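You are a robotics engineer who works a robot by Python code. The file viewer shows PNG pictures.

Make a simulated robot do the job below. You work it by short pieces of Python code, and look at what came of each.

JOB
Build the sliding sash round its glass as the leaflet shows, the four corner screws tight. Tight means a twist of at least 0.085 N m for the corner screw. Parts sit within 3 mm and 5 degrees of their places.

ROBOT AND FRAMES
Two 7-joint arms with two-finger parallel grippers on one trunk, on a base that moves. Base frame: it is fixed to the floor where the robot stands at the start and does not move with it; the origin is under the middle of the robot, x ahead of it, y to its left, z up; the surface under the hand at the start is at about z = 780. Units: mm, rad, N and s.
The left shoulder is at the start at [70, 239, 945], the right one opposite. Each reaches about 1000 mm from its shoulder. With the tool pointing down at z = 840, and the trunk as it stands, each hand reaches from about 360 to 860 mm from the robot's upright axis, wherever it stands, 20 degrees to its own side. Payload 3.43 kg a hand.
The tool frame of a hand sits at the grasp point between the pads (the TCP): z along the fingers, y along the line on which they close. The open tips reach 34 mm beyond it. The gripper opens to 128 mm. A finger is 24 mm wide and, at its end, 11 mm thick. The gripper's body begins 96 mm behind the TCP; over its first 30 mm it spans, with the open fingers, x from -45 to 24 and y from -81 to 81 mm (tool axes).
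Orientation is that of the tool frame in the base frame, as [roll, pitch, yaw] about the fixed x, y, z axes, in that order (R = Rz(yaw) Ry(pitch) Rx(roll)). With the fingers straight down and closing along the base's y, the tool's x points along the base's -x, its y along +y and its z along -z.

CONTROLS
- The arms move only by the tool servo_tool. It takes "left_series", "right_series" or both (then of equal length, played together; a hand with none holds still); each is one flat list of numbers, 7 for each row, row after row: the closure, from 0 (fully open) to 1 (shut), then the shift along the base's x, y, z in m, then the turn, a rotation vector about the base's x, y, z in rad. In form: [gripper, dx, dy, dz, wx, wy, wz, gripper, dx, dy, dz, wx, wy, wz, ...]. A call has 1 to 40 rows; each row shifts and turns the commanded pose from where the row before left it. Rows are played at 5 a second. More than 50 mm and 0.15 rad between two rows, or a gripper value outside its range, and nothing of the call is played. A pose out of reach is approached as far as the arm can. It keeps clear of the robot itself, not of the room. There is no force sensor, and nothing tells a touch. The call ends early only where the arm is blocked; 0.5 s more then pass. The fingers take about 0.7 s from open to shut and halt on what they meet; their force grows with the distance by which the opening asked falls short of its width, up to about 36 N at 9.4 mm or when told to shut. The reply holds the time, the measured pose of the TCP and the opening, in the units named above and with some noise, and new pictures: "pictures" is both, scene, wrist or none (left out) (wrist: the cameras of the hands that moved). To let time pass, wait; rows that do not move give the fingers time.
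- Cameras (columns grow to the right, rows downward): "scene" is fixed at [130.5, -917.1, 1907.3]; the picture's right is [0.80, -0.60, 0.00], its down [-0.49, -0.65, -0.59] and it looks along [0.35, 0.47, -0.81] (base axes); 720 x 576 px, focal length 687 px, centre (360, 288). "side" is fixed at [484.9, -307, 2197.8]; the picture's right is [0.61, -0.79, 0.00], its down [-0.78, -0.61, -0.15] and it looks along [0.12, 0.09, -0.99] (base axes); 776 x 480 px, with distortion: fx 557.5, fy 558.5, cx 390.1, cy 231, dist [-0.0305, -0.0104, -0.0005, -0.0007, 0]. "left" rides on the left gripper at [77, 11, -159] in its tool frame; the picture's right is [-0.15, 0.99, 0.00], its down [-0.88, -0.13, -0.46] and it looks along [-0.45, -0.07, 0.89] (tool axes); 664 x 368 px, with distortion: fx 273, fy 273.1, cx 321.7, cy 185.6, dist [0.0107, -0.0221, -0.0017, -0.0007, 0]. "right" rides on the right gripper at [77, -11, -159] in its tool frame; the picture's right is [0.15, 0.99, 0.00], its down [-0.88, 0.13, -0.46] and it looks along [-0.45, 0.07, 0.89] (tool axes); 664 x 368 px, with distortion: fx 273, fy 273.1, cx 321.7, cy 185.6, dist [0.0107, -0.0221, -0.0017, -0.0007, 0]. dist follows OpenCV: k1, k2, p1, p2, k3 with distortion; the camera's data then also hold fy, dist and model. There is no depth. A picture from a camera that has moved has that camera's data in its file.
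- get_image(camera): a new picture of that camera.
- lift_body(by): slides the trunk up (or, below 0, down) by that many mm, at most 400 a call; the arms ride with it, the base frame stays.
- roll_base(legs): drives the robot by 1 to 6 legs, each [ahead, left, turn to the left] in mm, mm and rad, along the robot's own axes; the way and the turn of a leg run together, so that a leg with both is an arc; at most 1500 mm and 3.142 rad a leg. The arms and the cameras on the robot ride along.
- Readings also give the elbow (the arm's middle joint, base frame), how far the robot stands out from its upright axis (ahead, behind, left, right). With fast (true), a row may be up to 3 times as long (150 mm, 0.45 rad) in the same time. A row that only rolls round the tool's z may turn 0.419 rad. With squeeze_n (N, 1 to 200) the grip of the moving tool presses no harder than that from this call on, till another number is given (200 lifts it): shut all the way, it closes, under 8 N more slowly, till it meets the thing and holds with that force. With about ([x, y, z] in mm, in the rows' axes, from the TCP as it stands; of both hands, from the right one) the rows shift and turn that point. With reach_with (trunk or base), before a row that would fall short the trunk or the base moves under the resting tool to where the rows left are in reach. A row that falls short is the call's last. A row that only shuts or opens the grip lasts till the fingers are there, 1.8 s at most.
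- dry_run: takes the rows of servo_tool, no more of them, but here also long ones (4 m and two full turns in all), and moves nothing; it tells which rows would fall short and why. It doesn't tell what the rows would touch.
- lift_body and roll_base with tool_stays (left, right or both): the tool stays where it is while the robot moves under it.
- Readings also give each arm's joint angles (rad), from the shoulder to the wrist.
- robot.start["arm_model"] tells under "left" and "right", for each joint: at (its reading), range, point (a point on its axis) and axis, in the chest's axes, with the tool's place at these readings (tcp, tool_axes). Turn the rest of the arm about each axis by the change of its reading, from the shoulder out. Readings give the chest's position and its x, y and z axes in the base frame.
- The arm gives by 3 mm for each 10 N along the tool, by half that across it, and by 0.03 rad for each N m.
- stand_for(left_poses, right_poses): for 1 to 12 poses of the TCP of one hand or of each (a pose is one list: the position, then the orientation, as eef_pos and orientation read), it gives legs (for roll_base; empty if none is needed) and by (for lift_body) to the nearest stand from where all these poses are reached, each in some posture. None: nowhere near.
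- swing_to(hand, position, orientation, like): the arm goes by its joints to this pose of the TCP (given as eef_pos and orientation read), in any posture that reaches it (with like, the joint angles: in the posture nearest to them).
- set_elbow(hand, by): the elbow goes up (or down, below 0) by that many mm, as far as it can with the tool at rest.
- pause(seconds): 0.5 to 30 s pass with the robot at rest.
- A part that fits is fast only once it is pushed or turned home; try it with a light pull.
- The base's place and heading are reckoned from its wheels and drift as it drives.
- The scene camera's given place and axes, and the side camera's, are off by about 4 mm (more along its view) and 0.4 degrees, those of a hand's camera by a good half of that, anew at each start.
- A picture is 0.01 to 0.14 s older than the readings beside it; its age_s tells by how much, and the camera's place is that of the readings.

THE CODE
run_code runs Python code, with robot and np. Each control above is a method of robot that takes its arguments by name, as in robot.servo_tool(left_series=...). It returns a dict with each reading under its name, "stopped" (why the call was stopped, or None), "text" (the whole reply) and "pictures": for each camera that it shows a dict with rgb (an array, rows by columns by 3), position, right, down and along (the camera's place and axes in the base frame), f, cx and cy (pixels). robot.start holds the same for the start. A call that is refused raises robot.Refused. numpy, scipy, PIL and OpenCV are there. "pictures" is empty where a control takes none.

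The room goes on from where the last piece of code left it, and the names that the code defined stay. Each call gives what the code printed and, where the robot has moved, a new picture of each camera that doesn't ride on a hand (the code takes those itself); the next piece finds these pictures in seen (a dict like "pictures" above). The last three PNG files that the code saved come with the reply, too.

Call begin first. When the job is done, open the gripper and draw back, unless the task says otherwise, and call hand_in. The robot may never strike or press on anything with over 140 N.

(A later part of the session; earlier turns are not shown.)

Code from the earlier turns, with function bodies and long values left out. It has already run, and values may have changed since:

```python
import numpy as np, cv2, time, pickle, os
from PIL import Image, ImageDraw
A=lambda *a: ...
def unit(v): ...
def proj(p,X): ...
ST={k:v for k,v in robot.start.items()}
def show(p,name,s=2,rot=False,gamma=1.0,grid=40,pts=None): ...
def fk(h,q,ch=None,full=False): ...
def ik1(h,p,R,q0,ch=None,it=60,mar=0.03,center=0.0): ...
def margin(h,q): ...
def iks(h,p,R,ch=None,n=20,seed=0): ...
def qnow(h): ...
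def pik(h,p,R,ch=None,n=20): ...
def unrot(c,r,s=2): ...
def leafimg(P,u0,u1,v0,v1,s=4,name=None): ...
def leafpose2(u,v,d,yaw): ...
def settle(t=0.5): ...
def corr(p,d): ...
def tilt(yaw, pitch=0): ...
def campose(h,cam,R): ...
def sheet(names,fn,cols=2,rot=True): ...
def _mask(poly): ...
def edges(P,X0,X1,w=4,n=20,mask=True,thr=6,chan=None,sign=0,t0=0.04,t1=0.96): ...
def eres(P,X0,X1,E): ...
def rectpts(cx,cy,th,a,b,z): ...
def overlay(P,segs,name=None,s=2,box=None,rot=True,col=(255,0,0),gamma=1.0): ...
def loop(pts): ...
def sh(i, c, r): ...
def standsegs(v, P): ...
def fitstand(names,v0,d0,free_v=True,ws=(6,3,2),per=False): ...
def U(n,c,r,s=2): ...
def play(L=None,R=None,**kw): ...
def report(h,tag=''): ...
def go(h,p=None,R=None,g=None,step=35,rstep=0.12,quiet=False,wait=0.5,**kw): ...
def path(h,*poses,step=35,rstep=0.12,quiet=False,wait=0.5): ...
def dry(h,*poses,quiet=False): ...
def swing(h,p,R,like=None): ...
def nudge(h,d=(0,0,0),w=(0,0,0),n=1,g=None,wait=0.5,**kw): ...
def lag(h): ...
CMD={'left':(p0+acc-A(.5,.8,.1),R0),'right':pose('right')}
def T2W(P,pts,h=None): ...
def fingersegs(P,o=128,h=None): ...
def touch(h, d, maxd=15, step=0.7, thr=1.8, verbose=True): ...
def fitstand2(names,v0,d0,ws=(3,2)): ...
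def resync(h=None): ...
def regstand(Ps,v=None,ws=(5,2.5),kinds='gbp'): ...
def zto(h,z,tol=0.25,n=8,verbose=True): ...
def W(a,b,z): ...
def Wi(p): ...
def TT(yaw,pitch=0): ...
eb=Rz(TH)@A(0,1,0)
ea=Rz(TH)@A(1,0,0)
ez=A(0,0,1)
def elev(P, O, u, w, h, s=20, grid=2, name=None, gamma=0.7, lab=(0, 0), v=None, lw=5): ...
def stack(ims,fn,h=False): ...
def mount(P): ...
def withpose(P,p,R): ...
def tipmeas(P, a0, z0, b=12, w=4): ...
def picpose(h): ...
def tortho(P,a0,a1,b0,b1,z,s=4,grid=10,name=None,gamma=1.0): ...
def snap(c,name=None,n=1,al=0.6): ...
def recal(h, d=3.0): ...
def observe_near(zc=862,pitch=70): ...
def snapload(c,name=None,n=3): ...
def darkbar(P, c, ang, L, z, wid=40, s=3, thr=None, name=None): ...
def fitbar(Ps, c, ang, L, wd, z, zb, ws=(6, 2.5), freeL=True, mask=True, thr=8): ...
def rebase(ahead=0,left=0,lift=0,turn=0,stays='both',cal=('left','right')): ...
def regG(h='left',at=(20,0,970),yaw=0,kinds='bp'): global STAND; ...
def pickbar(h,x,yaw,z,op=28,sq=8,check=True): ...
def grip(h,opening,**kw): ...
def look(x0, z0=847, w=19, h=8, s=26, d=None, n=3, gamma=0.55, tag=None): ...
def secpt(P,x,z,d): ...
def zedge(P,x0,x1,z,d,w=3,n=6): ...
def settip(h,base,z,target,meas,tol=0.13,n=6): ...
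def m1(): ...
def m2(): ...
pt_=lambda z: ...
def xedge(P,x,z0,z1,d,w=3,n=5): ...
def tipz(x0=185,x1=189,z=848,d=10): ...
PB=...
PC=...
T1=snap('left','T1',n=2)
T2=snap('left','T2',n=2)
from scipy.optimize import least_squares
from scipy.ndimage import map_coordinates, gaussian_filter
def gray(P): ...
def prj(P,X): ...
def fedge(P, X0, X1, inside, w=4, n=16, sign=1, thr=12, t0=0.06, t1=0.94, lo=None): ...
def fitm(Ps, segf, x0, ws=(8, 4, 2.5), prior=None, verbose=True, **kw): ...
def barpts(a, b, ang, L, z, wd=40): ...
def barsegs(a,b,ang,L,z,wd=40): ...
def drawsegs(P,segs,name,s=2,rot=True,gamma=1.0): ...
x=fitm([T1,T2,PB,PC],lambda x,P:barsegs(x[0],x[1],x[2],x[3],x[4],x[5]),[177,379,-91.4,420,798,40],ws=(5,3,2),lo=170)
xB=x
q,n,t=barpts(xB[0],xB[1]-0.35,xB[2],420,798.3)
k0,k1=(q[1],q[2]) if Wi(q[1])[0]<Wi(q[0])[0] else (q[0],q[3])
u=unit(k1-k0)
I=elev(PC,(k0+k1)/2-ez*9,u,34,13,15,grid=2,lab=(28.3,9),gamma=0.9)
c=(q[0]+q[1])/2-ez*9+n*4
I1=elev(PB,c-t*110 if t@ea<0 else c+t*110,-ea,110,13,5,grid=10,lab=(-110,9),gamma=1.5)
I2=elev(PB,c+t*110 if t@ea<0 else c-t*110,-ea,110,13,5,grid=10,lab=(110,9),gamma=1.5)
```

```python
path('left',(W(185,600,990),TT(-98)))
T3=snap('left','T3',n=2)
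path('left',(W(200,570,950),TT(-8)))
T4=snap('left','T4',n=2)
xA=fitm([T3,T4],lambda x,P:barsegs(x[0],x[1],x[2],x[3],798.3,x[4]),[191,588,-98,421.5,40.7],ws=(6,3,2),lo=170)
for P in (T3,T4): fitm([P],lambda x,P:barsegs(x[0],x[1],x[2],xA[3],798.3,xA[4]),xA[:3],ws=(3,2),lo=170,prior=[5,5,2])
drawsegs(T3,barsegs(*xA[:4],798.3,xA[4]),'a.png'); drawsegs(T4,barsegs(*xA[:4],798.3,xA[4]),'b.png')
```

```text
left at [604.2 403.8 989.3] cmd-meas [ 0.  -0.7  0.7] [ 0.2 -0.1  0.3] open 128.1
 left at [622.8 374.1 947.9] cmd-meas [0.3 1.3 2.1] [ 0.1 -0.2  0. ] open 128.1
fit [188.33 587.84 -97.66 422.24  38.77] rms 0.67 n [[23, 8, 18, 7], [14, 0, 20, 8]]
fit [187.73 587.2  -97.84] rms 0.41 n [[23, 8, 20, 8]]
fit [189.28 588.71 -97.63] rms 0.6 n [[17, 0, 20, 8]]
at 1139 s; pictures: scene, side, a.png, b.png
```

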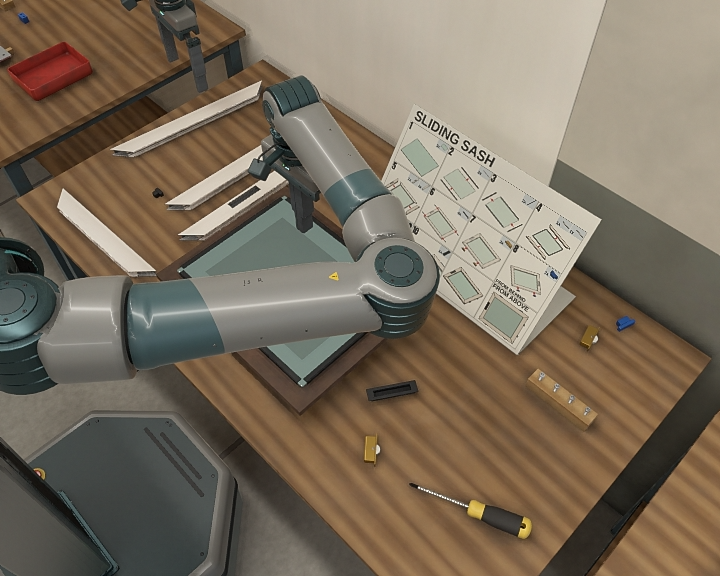

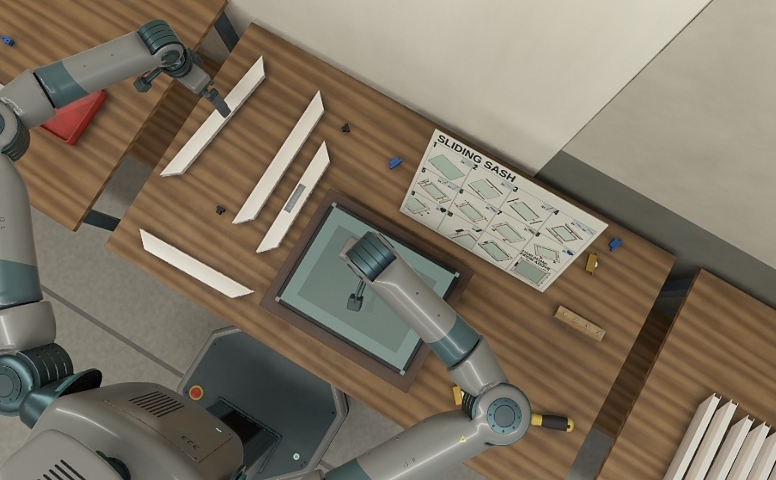

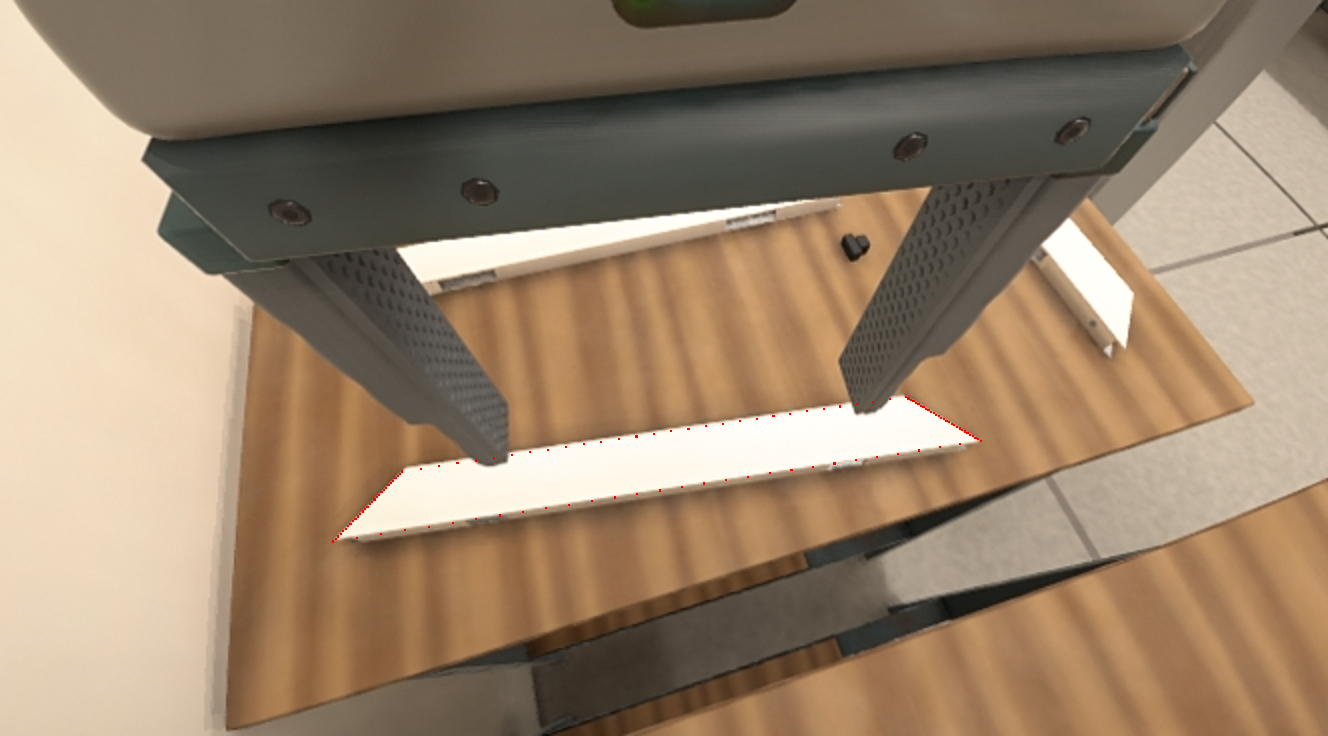

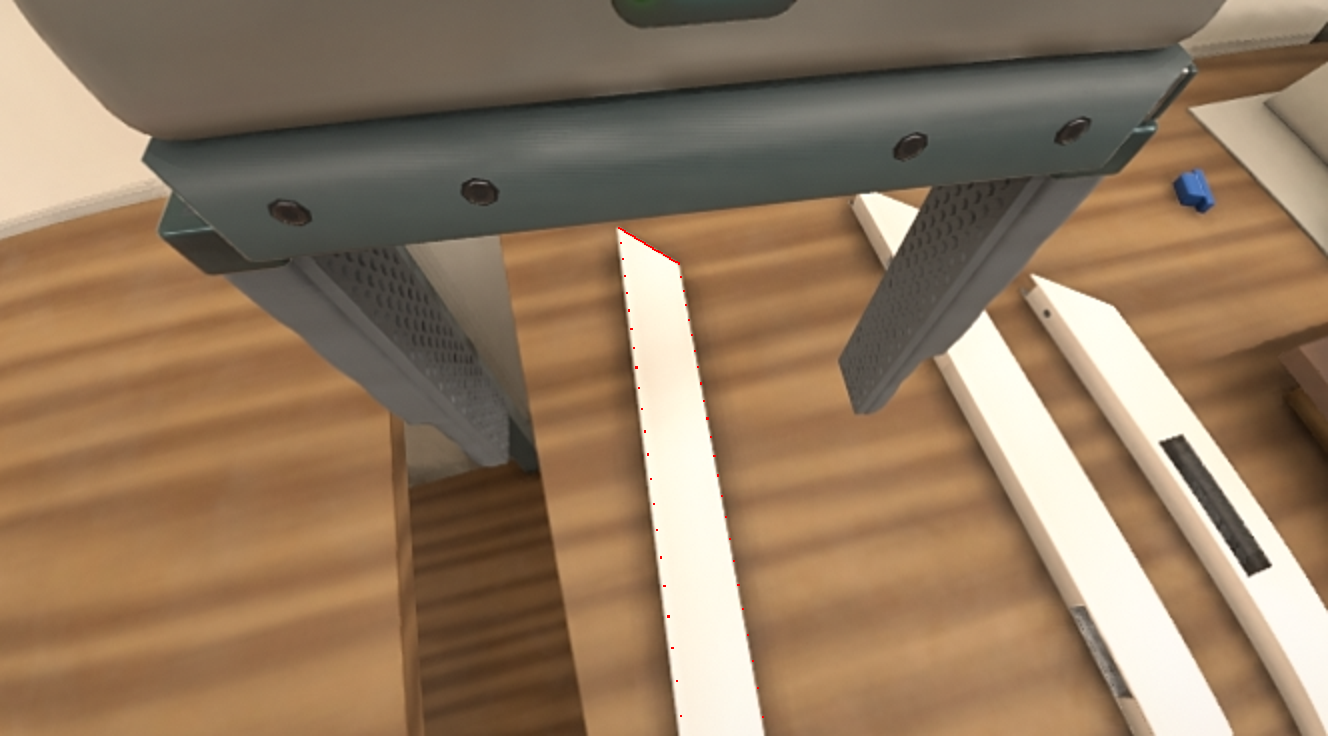

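```python
grip('left',54)
cA=W(185.6,568.6,827.9); RA=TT(-7.7)
path('left',(cA+ez*40,RA)); go('left',cA+ez*10,RA,step=15); go('left',cA,RA,step=5)
P=snap('left','l',n=2); show(P,'l.png',rot=True)
x=fitm([P],lambda x,P:[barsegs(185.6+0.134*20,x[0],x[1],421,798.3,x[2])[i] for i in (0,2)],[588.4,-97.7,40.3],ws=(5,3),lo=170,t0=.3,t1=.46)
print(Wi(P['position']))
```

```text
left opening 53.9
 left at [607.5 370.4 865.4] cmd-meas [1.5 1.6 2.5] [-0.1 -0.1  0.3] open 53.9
 left at [606.5 370.5 837. ] cmd-meas [2.5 1.5 0.9] [-0.1 -0.1  0.3] open 53.9
 left at [608.5 372.7 827.7] cmd-meas [ 0.5 -0.7  0.2] [-0.1 -0.1  0.3] open 53.9
fit [589.59 -97.8   40.09] rms 0.06 n [[24, 24]]
[107.584 590.565 986.939]
at 1146 s; pictures: scene, side, l.png
```

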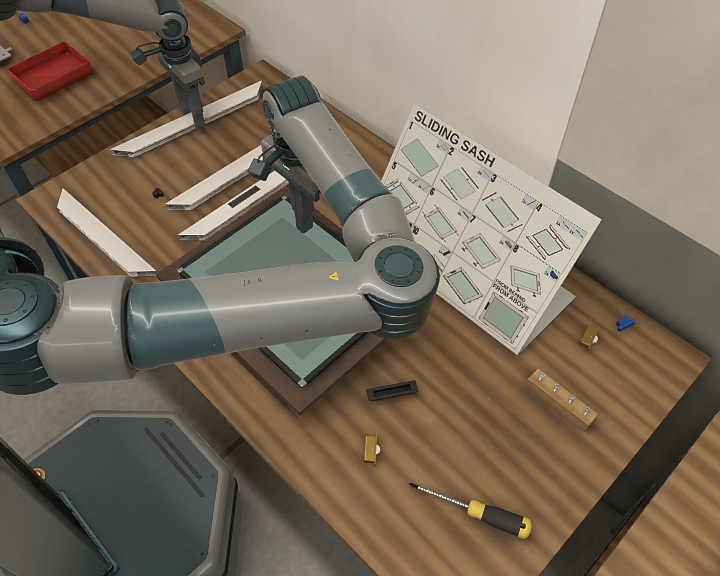

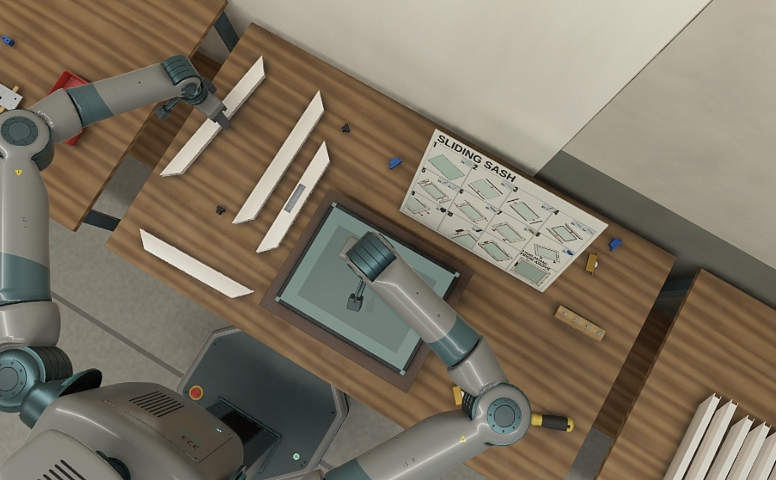

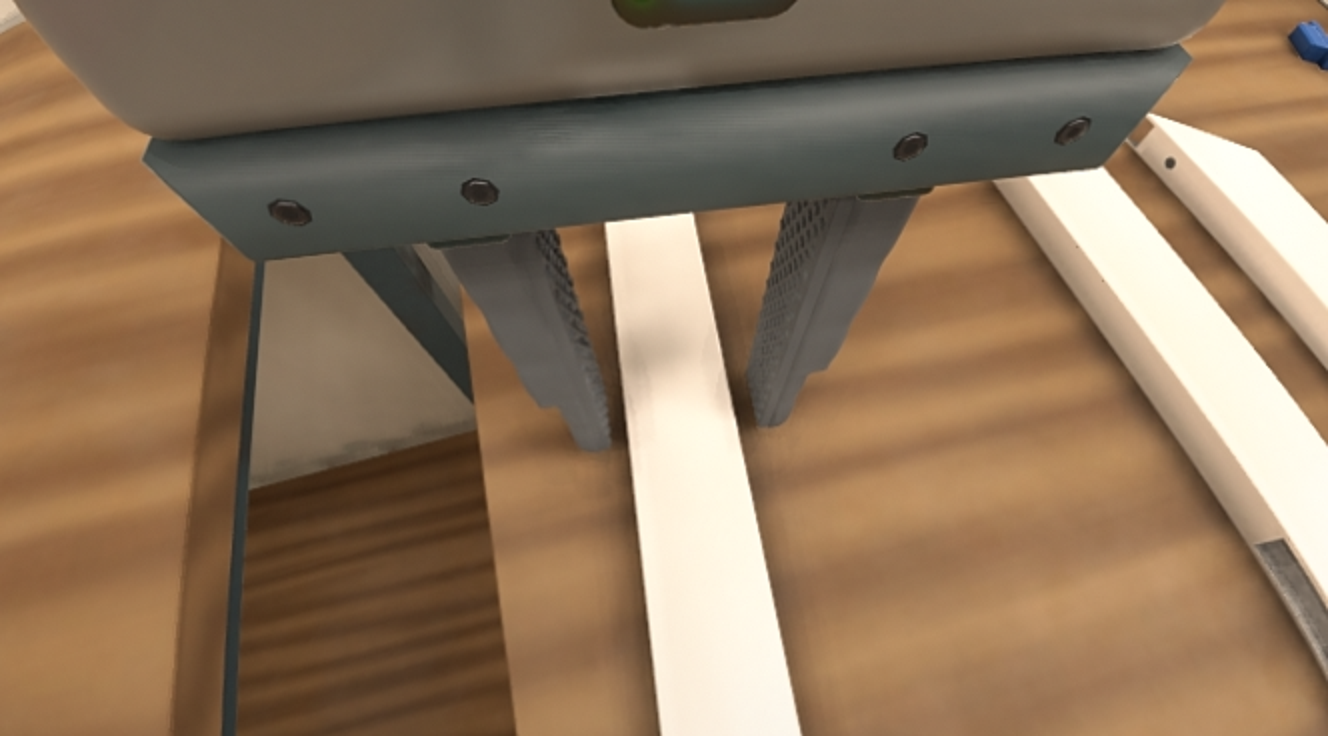

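```python
grip('left',0,squeeze_n=30)
S0=snap('scene',None,2)
go('left',cA+ez*15,RA,step=5)
P=snap('left','l',n=2); show(P,'l.png',rot=True); print(ST['left_opening'])
S1=snap('scene',None,2)
stack([Image.fromarray(S['rgb']).crop((100,60,280,170)).resize((900,550),Image.BICUBIC) for S in (S0,S1)],'a.png')
```

```text
left opening 39.5
 left at [607.9 371.6 843. ] cmd-meas [ 1.1  0.4 -0.1] [ 0.2 -0.1 -0.1] open 39.5
39.5
at 1149 s; pictures: scene, side, l.png, a.png
```

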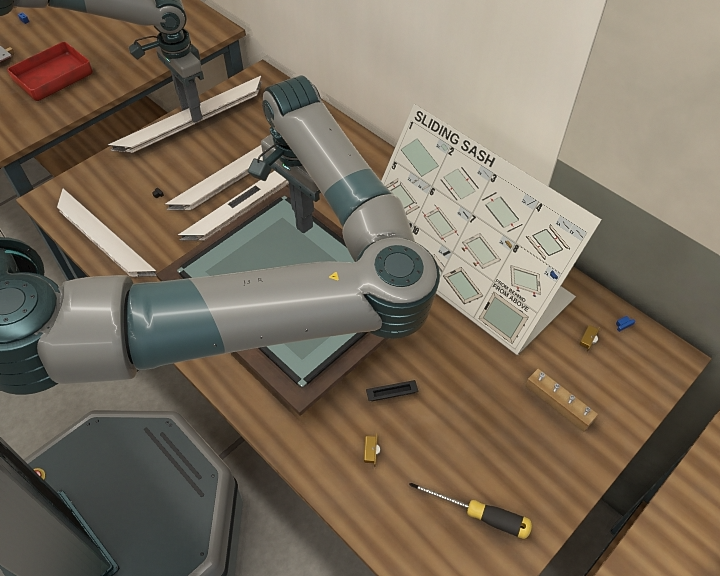

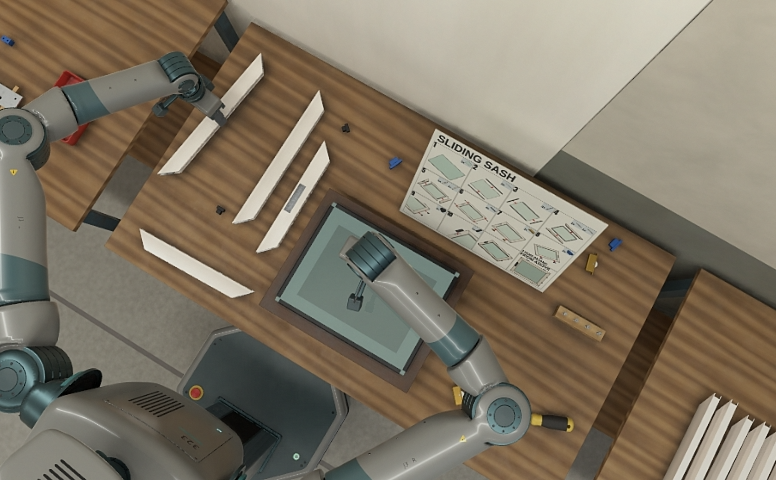

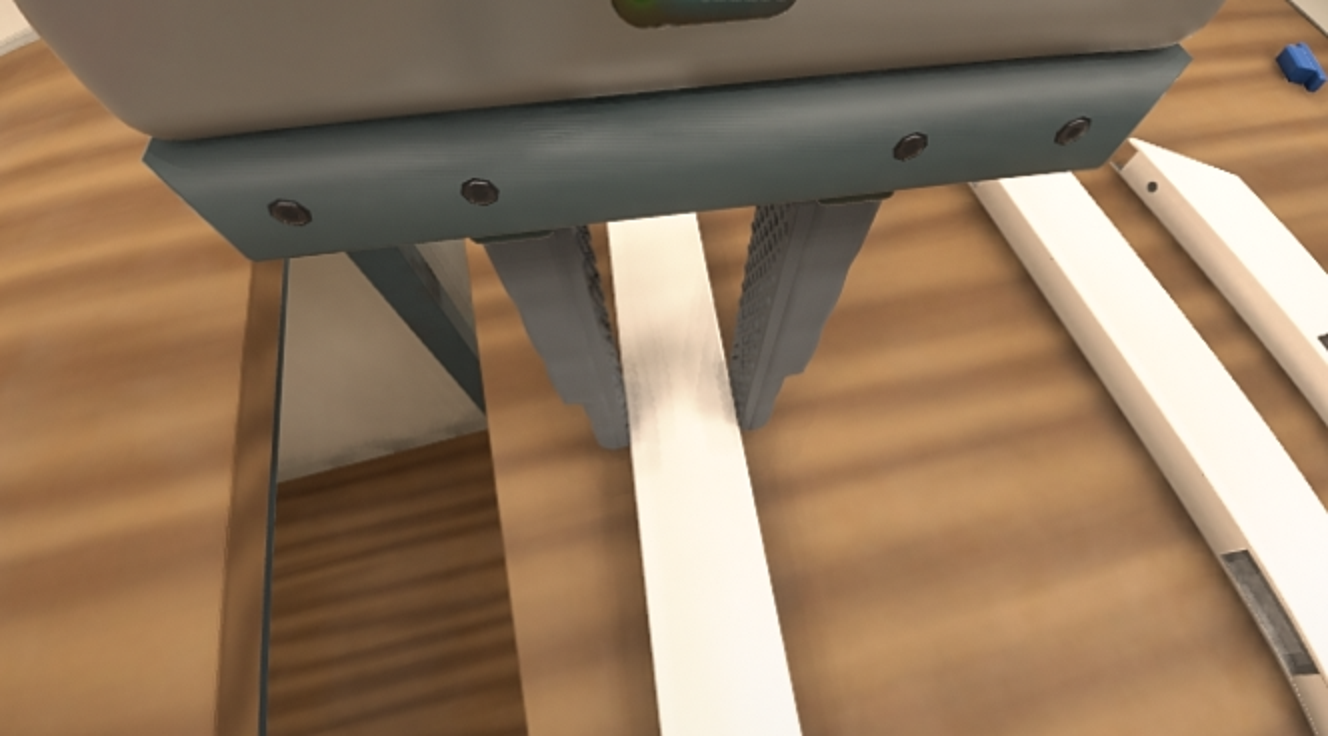

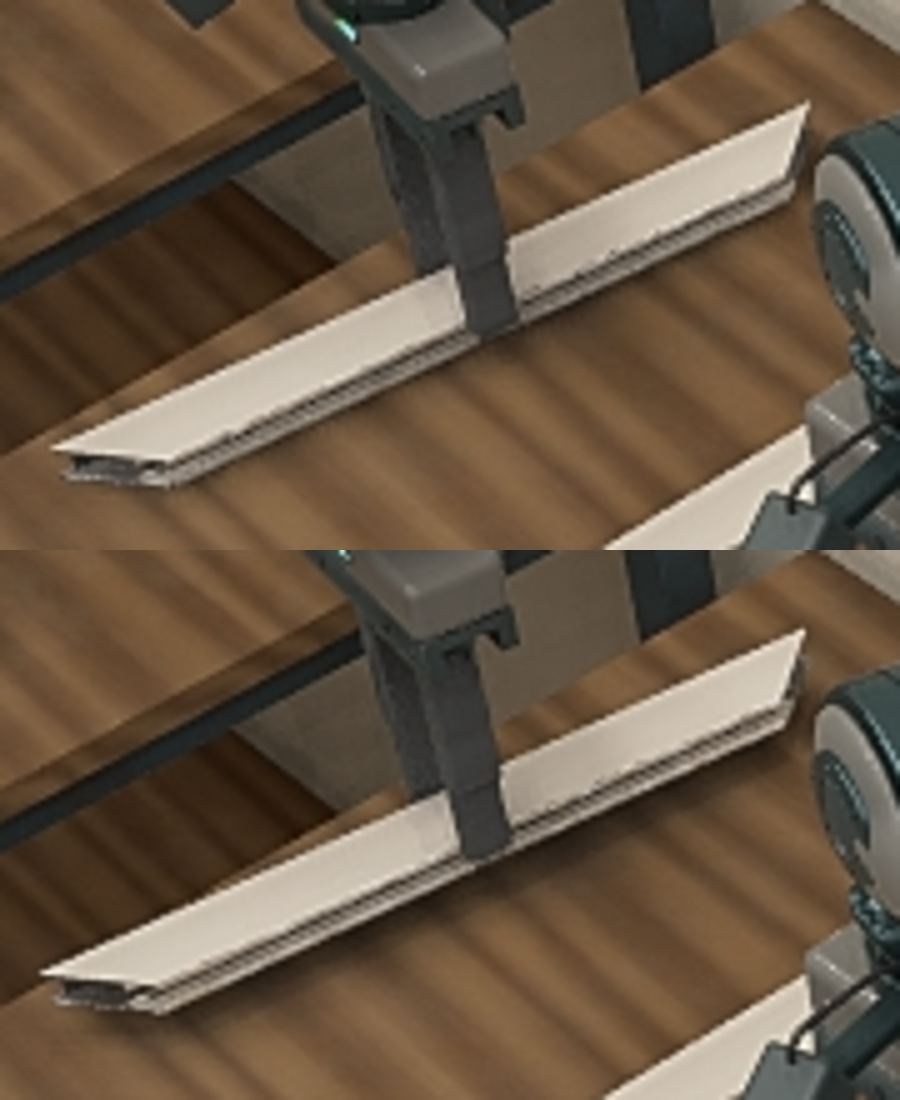

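```python
path('right',(W(-80,-150,1040),TT(0)))
path('left',(cA+ez*110,RA),(W(60,470,945),TT(-50)),(W(60,430,945),TT(-90)),step=25,rstep=0.08)
rebase(left=-150,stays=None,cal=())
print(Wi(A(*ST['robot x, y, heading'][:2],0)),Wi(CMD['left'][0]),Wi(CMD['right'][0]))
recal('left'); recal('right')
P=snap('left','l',n=2); show(P,'l.png',rot=True)
```

```text
right at [ 440.6 -376.6 1041.3] cmd-meas [ 1.5  0.9 -1.3] [ 0.3  0.1 -0. ] open 0.0
 left at [503.3 217.4 943.5] cmd-meas [-0.2  0.5  1.5] [-0.2 -0.3 -0.2] open 39.5
base [-0.4, -280.2, 0.118] chest [0.9, -278.7, 1246.4] [521.   68.5 943.6] [ 459.  -523.6 1040.5]
[-505.738    3.897    0.   ] [ 57.682 279.592 943.6  ] [ -83.093 -298.862 1040.5  ]
left cmd offset [ 0.17 -1.21 -0.13] [ 0.06 -0.03  0.02] sd [0.54 0.7  0.42] [0.01 0.01 0.02]
right cmd offset [-0.01  0.74  0.08] [-0.03  0.03 -0.01] sd [0.2  0.3  0.42] [0.03 0.02 0.02]
at 1174 s; pictures: scene, side, l.png
```

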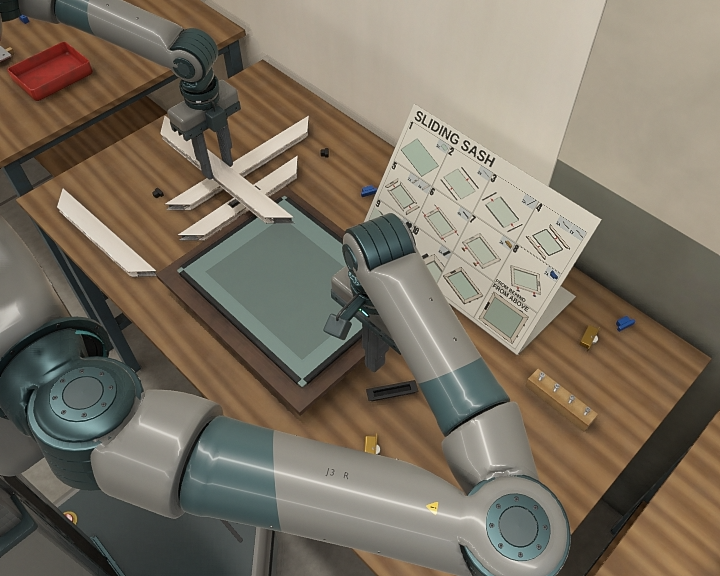

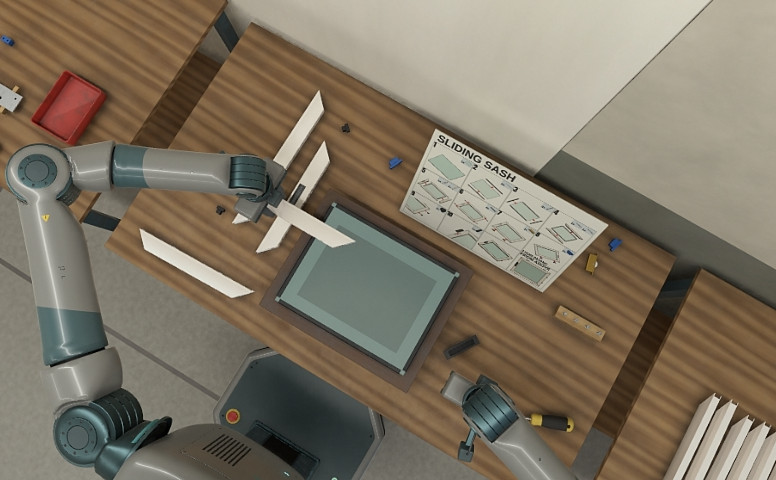

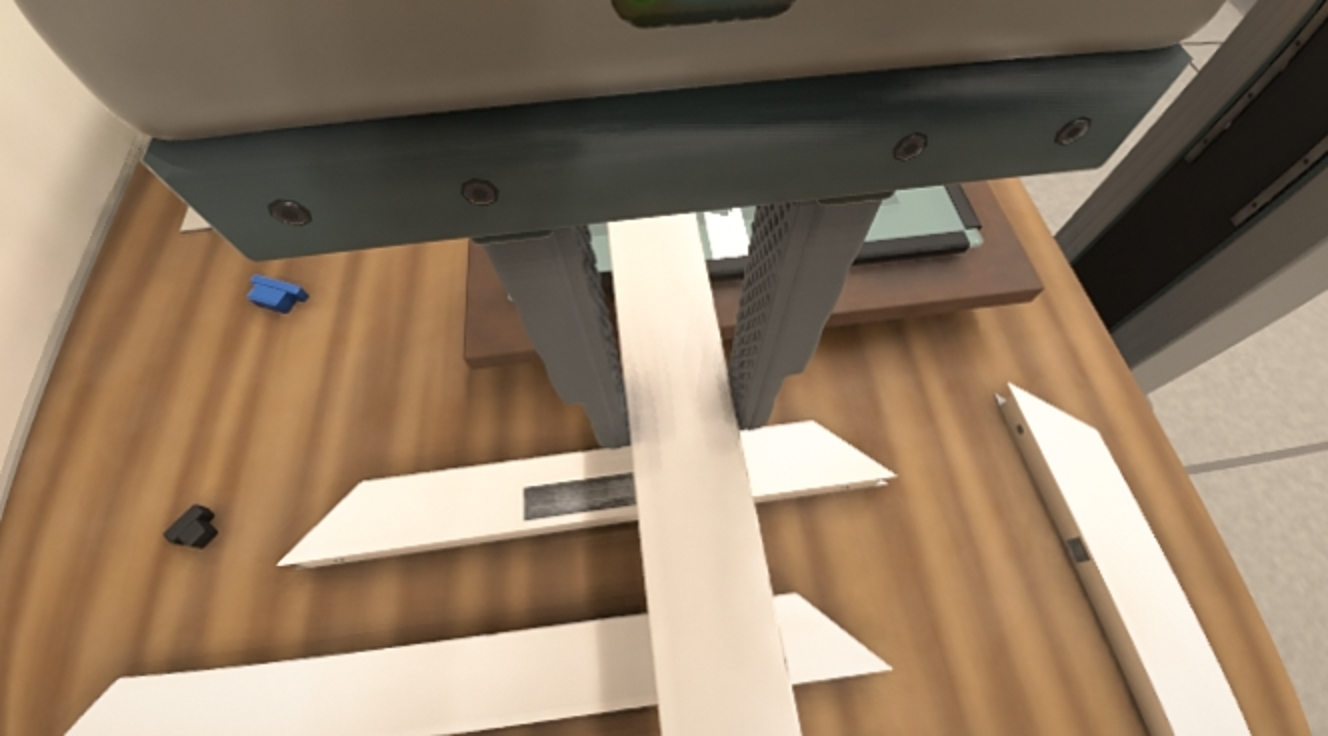

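```python
path('left',(W(171,100,945),TT(-90)),(W(171,-1.7,940),TT(-90)),step=25)
go('left',W(171,-1.7,894),TT(-90),step=12)
grip('right',128)
ps=[(W(40,-280,1020),TT(50)),(W(135,-215,935),TT(90))]
if dry('right',*ps): path('right',*ps)
P=snap('left','l',n=2); show(P,'l.png',rot=True)
Q=snap('right','r',n=2); show(Q,'r.png',rot=True)
```

```text
left at [ 670.6 -196.7  938.6] cmd-meas [0.4 1.6 1.4] [ 0.1 -0.1 -0.1] open 39.5
 left at [ 671.7 -195.9  893.3] cmd-meas [-0.7  0.8  0.7] [ 0.1 -0.1 -0.1] open 39.5
right opening 127.9
5 rows: every row is in reach
 right at [ 661.9 -411.5  935.1] cmd-meas [ 2.   0.2 -0.1] [-0.3 -0.2  0.1] open 127.9
at 1187 s; pictures: scene, side, l.png, r.png
```

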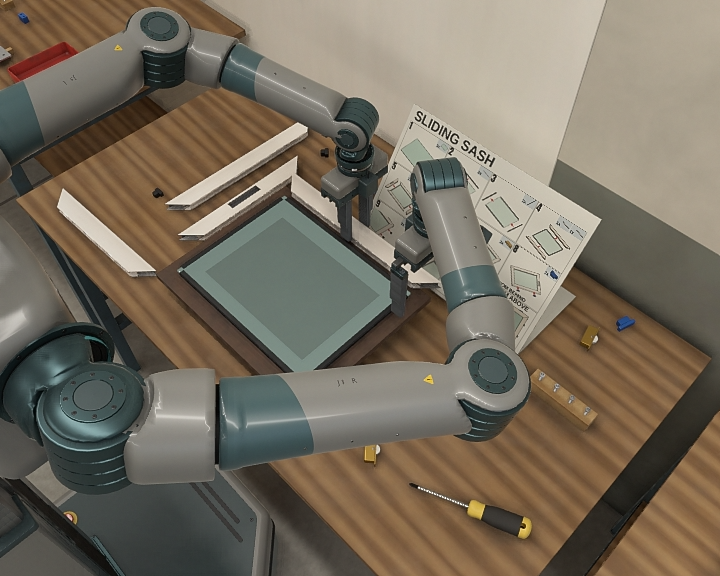

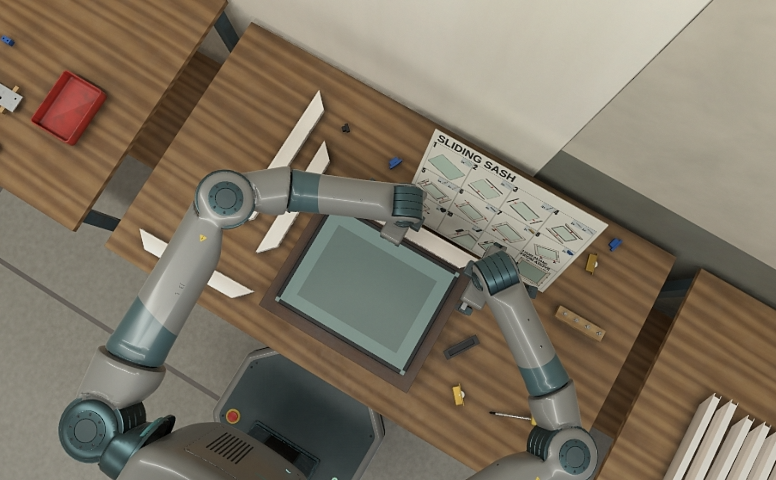

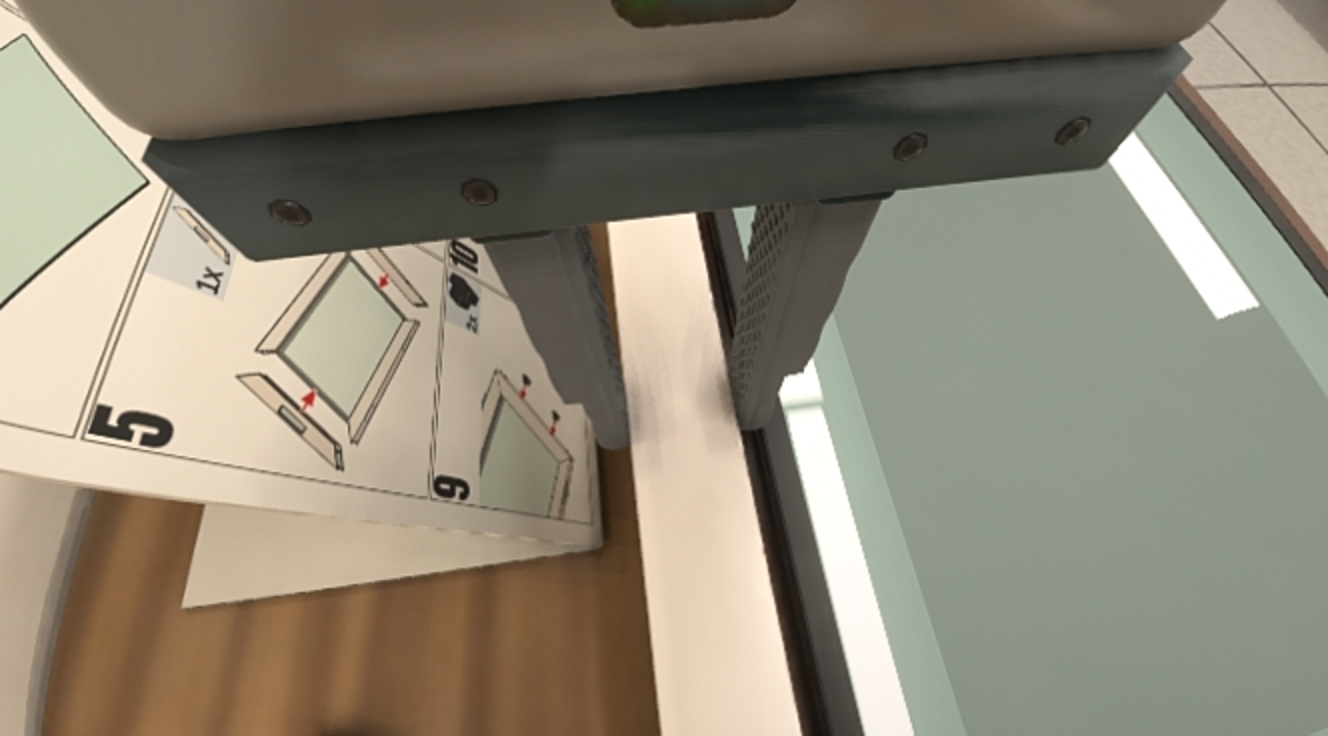

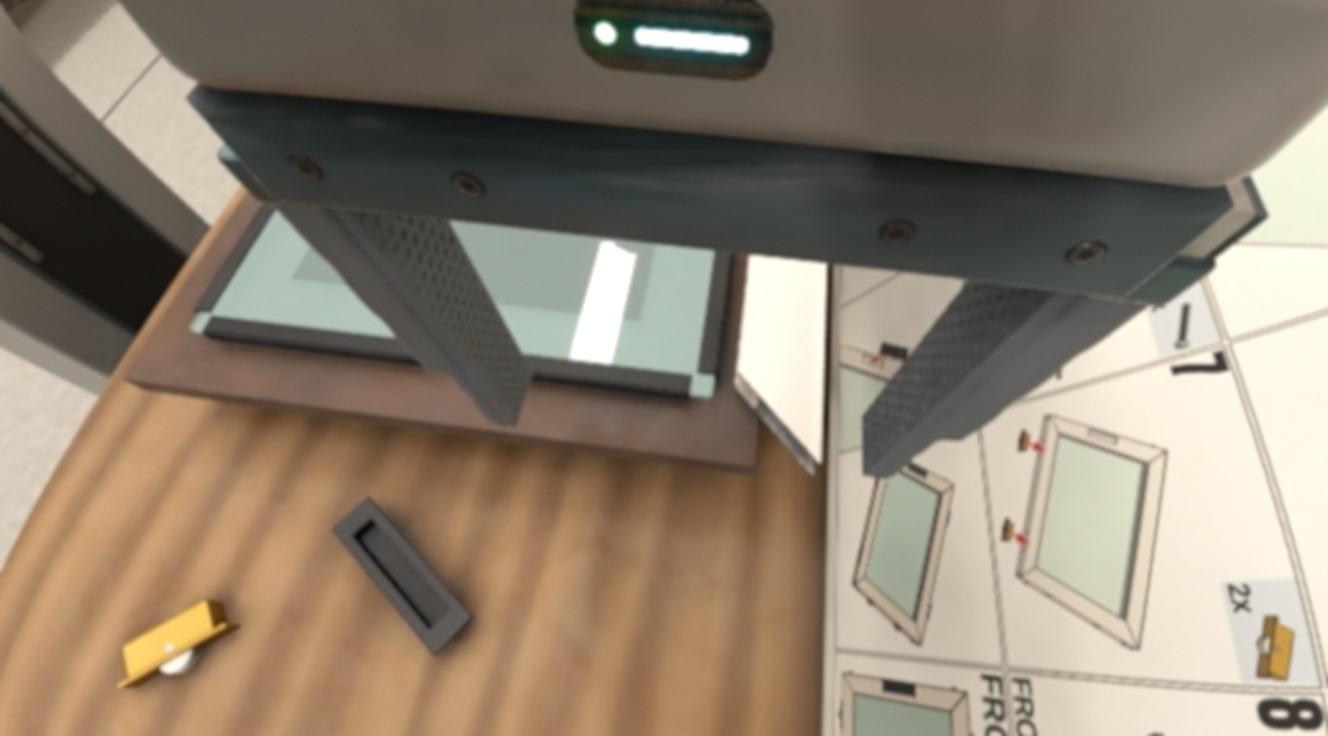

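```python
go('left',W(171,-1.7,888.5),TT(-90),step=3)
path('right',(W(135,-140,935),TT(90)))
P=snap('left','l',n=2); Q=snap('right','r',n=3)
def seg(a0,b0,a1,b1,z,ins,sign,n=12): return (W(a0,b0,z),W(a1,b1,z),ins[0]*ea+ins[1]*eb,sign,n)
def line_a(P,a,b0,b1,z,sign,w=(5,2.5),**kw):
    # edge along b at constant a; sign=+1 when the +a side is brighter; returns a at b0 and b1
    return fitm([P],lambda x,P:[seg(x[0],b0,x[1],b1,z,(1,0),sign,20)],[a,a],ws=w,verbose=False,t0=0,t1=1,**kw)
def line_b(P,b,a0,a1,z,sign,w=(5,2.5),**kw):
    return fitm([P],lambda x,P:[seg(a0,x[0],a1,x[1],z,(0,1),sign,20)],[b,b],ws=w,verbose=False,t0=0,t1=1,**kw)
print('L: gasket inner',line_a(P,132,20,85,852.6,-1),'rail inner',line_a(P,151,20,85,858.8,1),'rail outer',line_a(P,191,35,85,858.8,-1))
print('R: far gasket inner',line_a(Q,132,-165,-40,852.6,-1),'rail inner',line_a(Q,151,-165,-40,858.8,1),'right gasket inner',line_b(Q,-171.5,90,125,852.6,1))
x=fitm([Q],lambda x,P:[barsegs(x[0],x[1],180,420,858.8)[i] for i in (2,3,1)],[191,-1.7],ws=(5,2.5),lo=170)
tortho(Q,100,210,-230,-120,858,s=7,grid=10,name='a.png')
tortho(P,100,210,-20,100,858,s=7,grid=10,name='b.png')
```

```text
left at [ 672.2 -195.9  887.9] cmd-meas [-1.2  0.8  0.6] [ 0.1 -0.1 -0.1] open 39.5
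 right at [ 652.8 -336.6  934. ] cmd-meas [ 1.  -0.3  1. ] [-0.2 -0.3  0.1] open 127.9
L: gasket inner [130.668 130.725] rail inner [151.593 151.676] rail outer [191.754 191.77 ]
R: far gasket inner [132.384 132.089] rail inner [152.116 151.985] right gasket inner [-172.24 -172.03]
fit [192.04  -0.7 ] rms 0.08 n [[10, 8, 0]]
at 1190 s; pictures: scene, side, a.png, b.png
```

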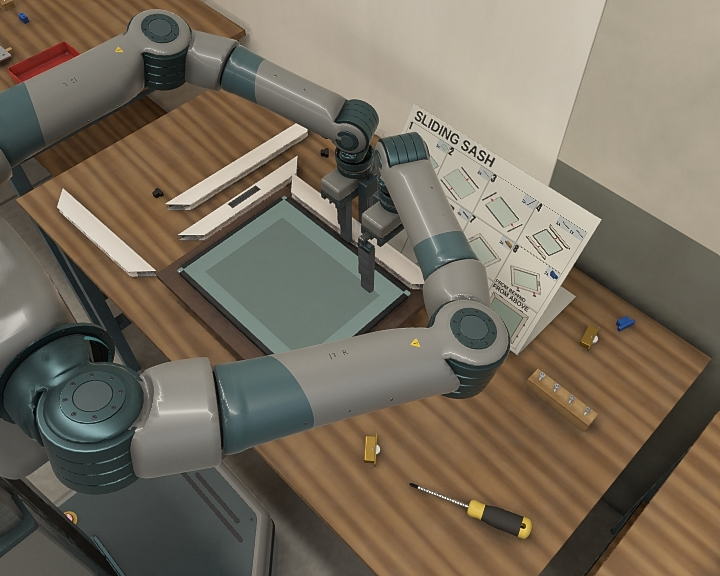

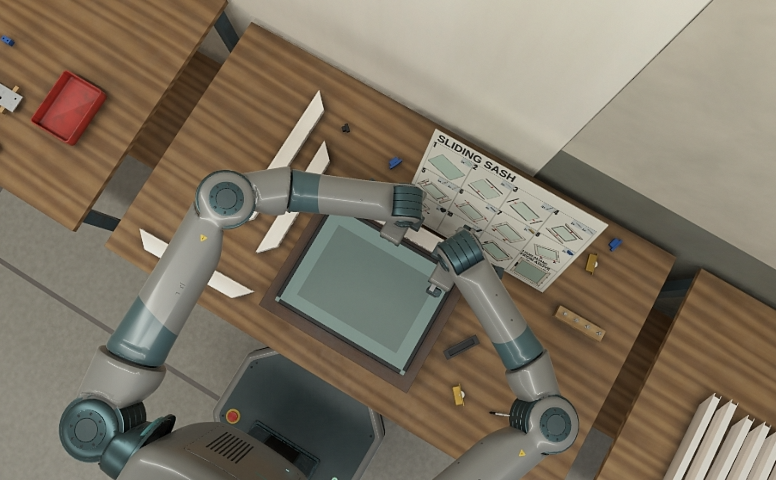

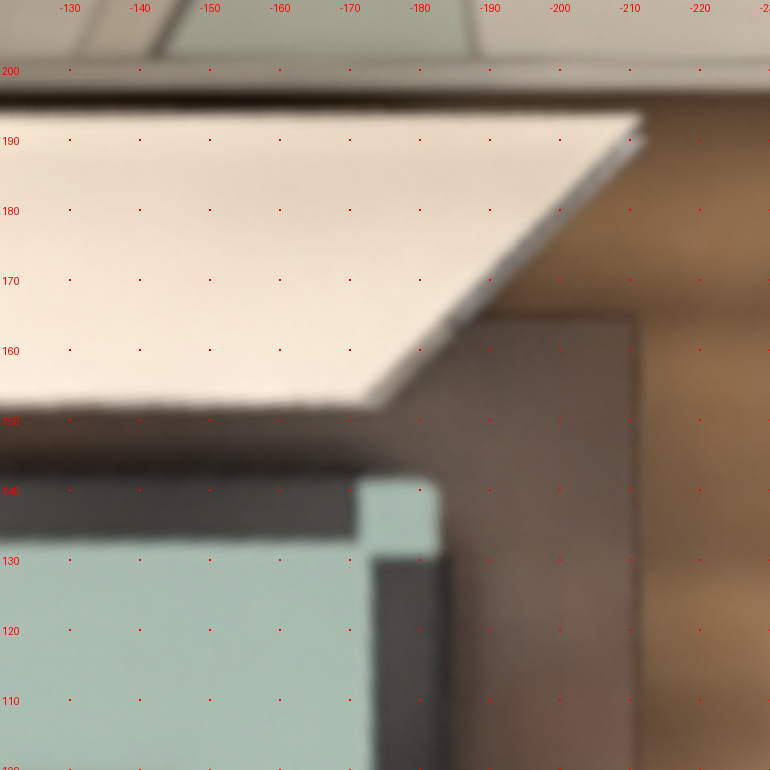

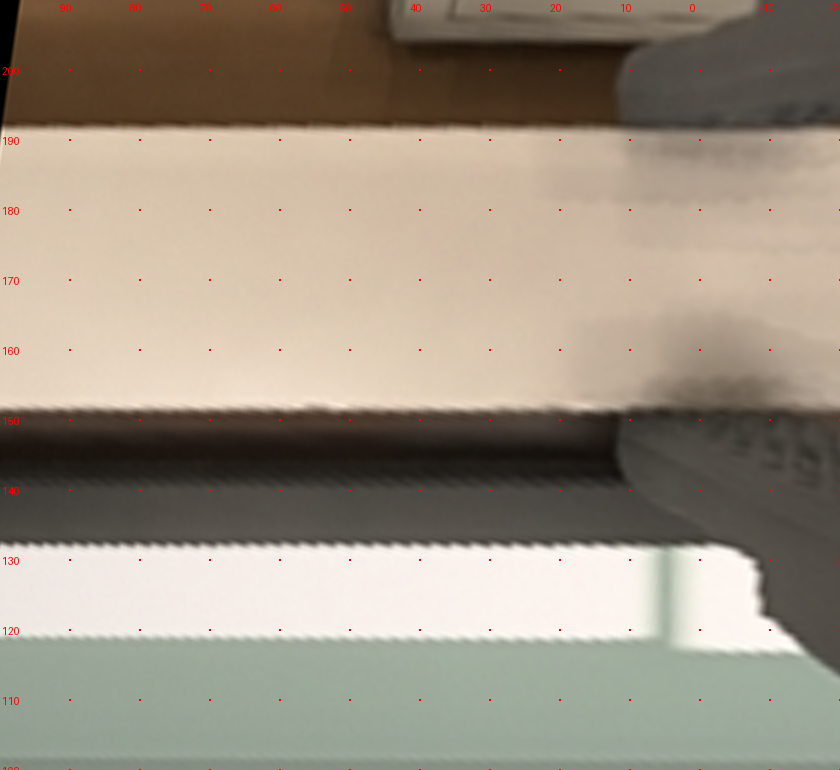

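```python
p,R=campose('right',W(152,-290,866),TT(90,70)); print(Wi(p))
ps=[(W(135,-200,980),TT(90,20)),(p+ez*70-eb*20,R),(p+ez*20,R),(p,R)]
if dry('right',*ps):
    path('right',*ps,step=25)
    Q=snap('right','r',n=3); show(Q,'r.png',rot=True)
    OBS=dict(h='right',n=ea,t=-eb,d=180)
    Image.fromarray(np.array(look(155,849,w=34,h=13,s=15))).save('a.png')
```

```text
[ 141.    -114.253  883.975]
6 rows: every row is in reach
 right at [ 655.4 -310.4  882.4] cmd-meas [ 0.9 -0.2  1.6] [-0.3 -0.2 -0.1] open 127.9
at 1194 s; pictures: scene, side, r.png, a.png
```

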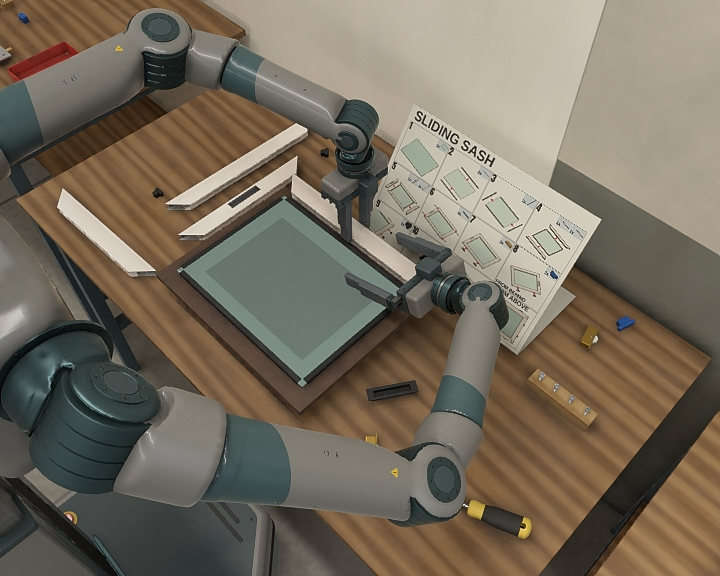

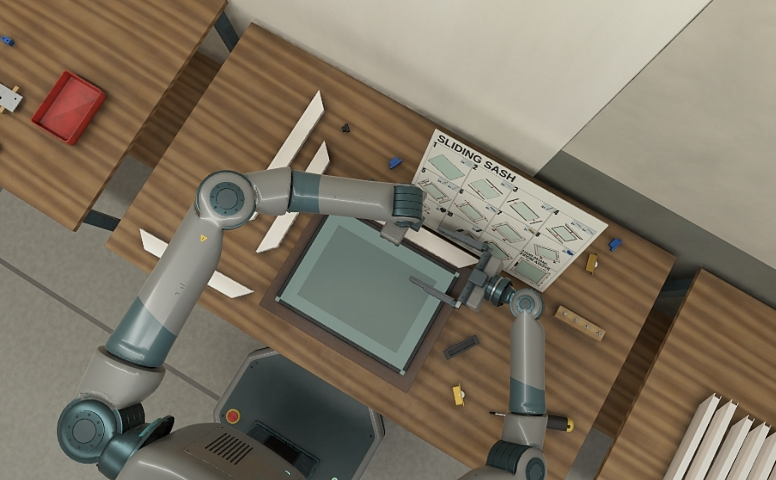

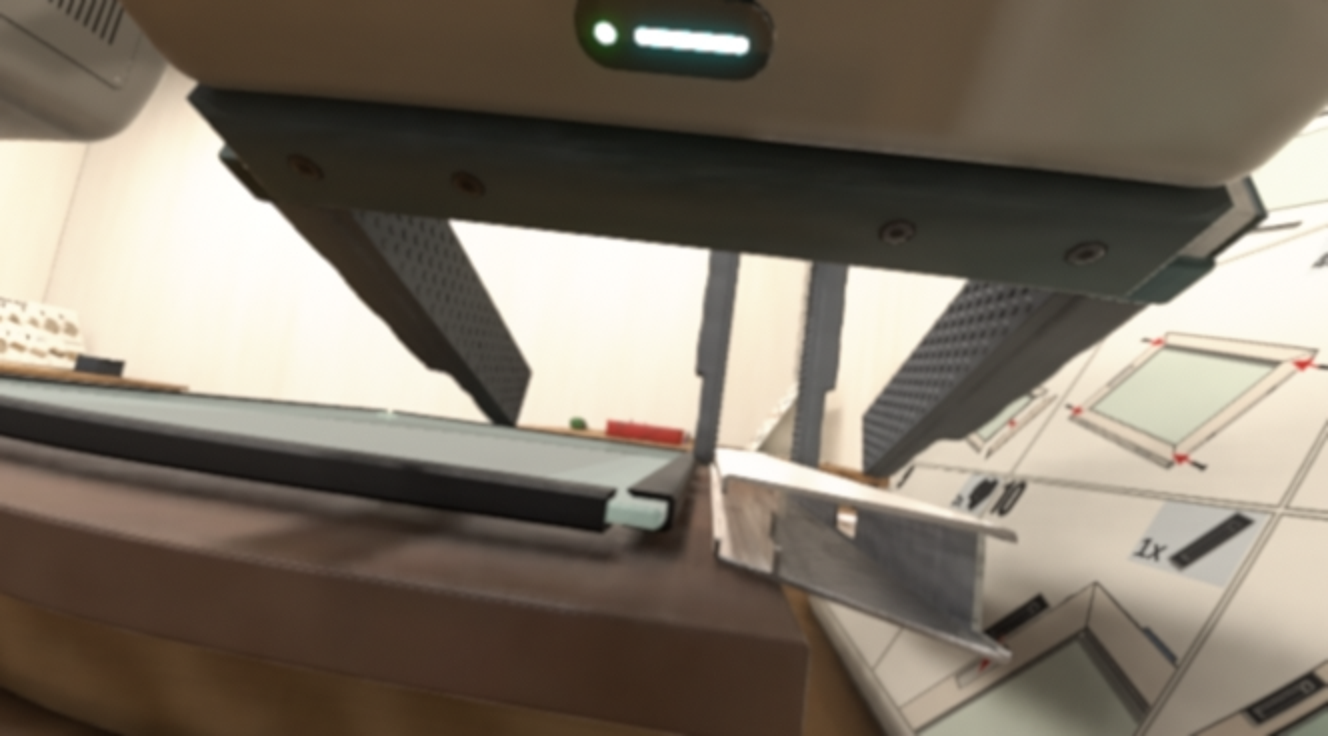

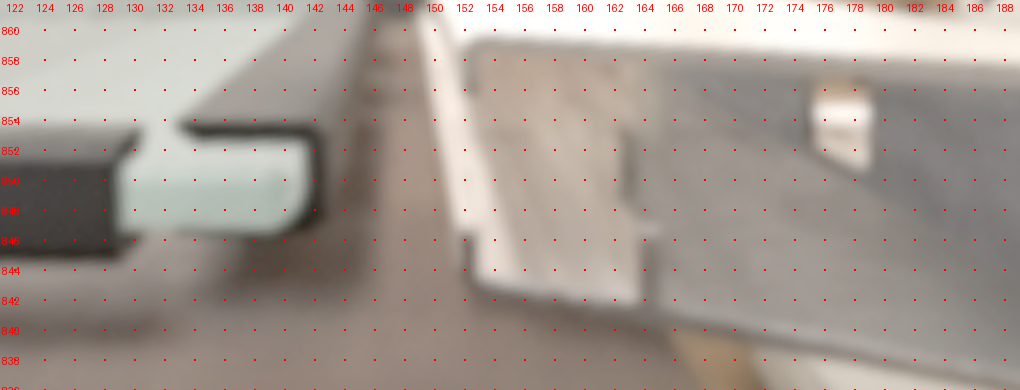

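```python
go('right',A(p[0],p[1],878),step=6)
touch('right',-ez,maxd=11,step=0.8,thr=2.4)
print(Wi(CMD['right'][0]))
I0=look(150,849,w=30,h=11,s=15,d=171)
nudge('left',-ez*0.7-ea*8,n=3); print(Wi(CMD['left'][0]),lag('left'))
I1=look(150,849,w=30,h=11,s=15,d=171)
I2=look(150,849,w=30,h=11,s=15,d=-170)
stack([I0,I1,I2],'a.png')
```

```text
right at [ 654.9 -310.2  875.1] cmd-meas [ 1.4 -0.4  2.9] [-0.3 -0.2 -0.1] open 127.9
[(-876.5, -0.7), (-875.7, -0.7), (-875.0, -0.6), (-873.5, -1.3), (-873.7, -0.3), (-873.3, 0.1), (-872.8, 0.4), (-872.8, 1.2), (-872.5, 1.7), (-872.5, 2.5)]
[ 141.    -114.253  870.   ]
[163.   -1.7 887.8] [-1.142  1.255 -1.1  ]
at 1206 s; pictures: scene, side, a.png
```

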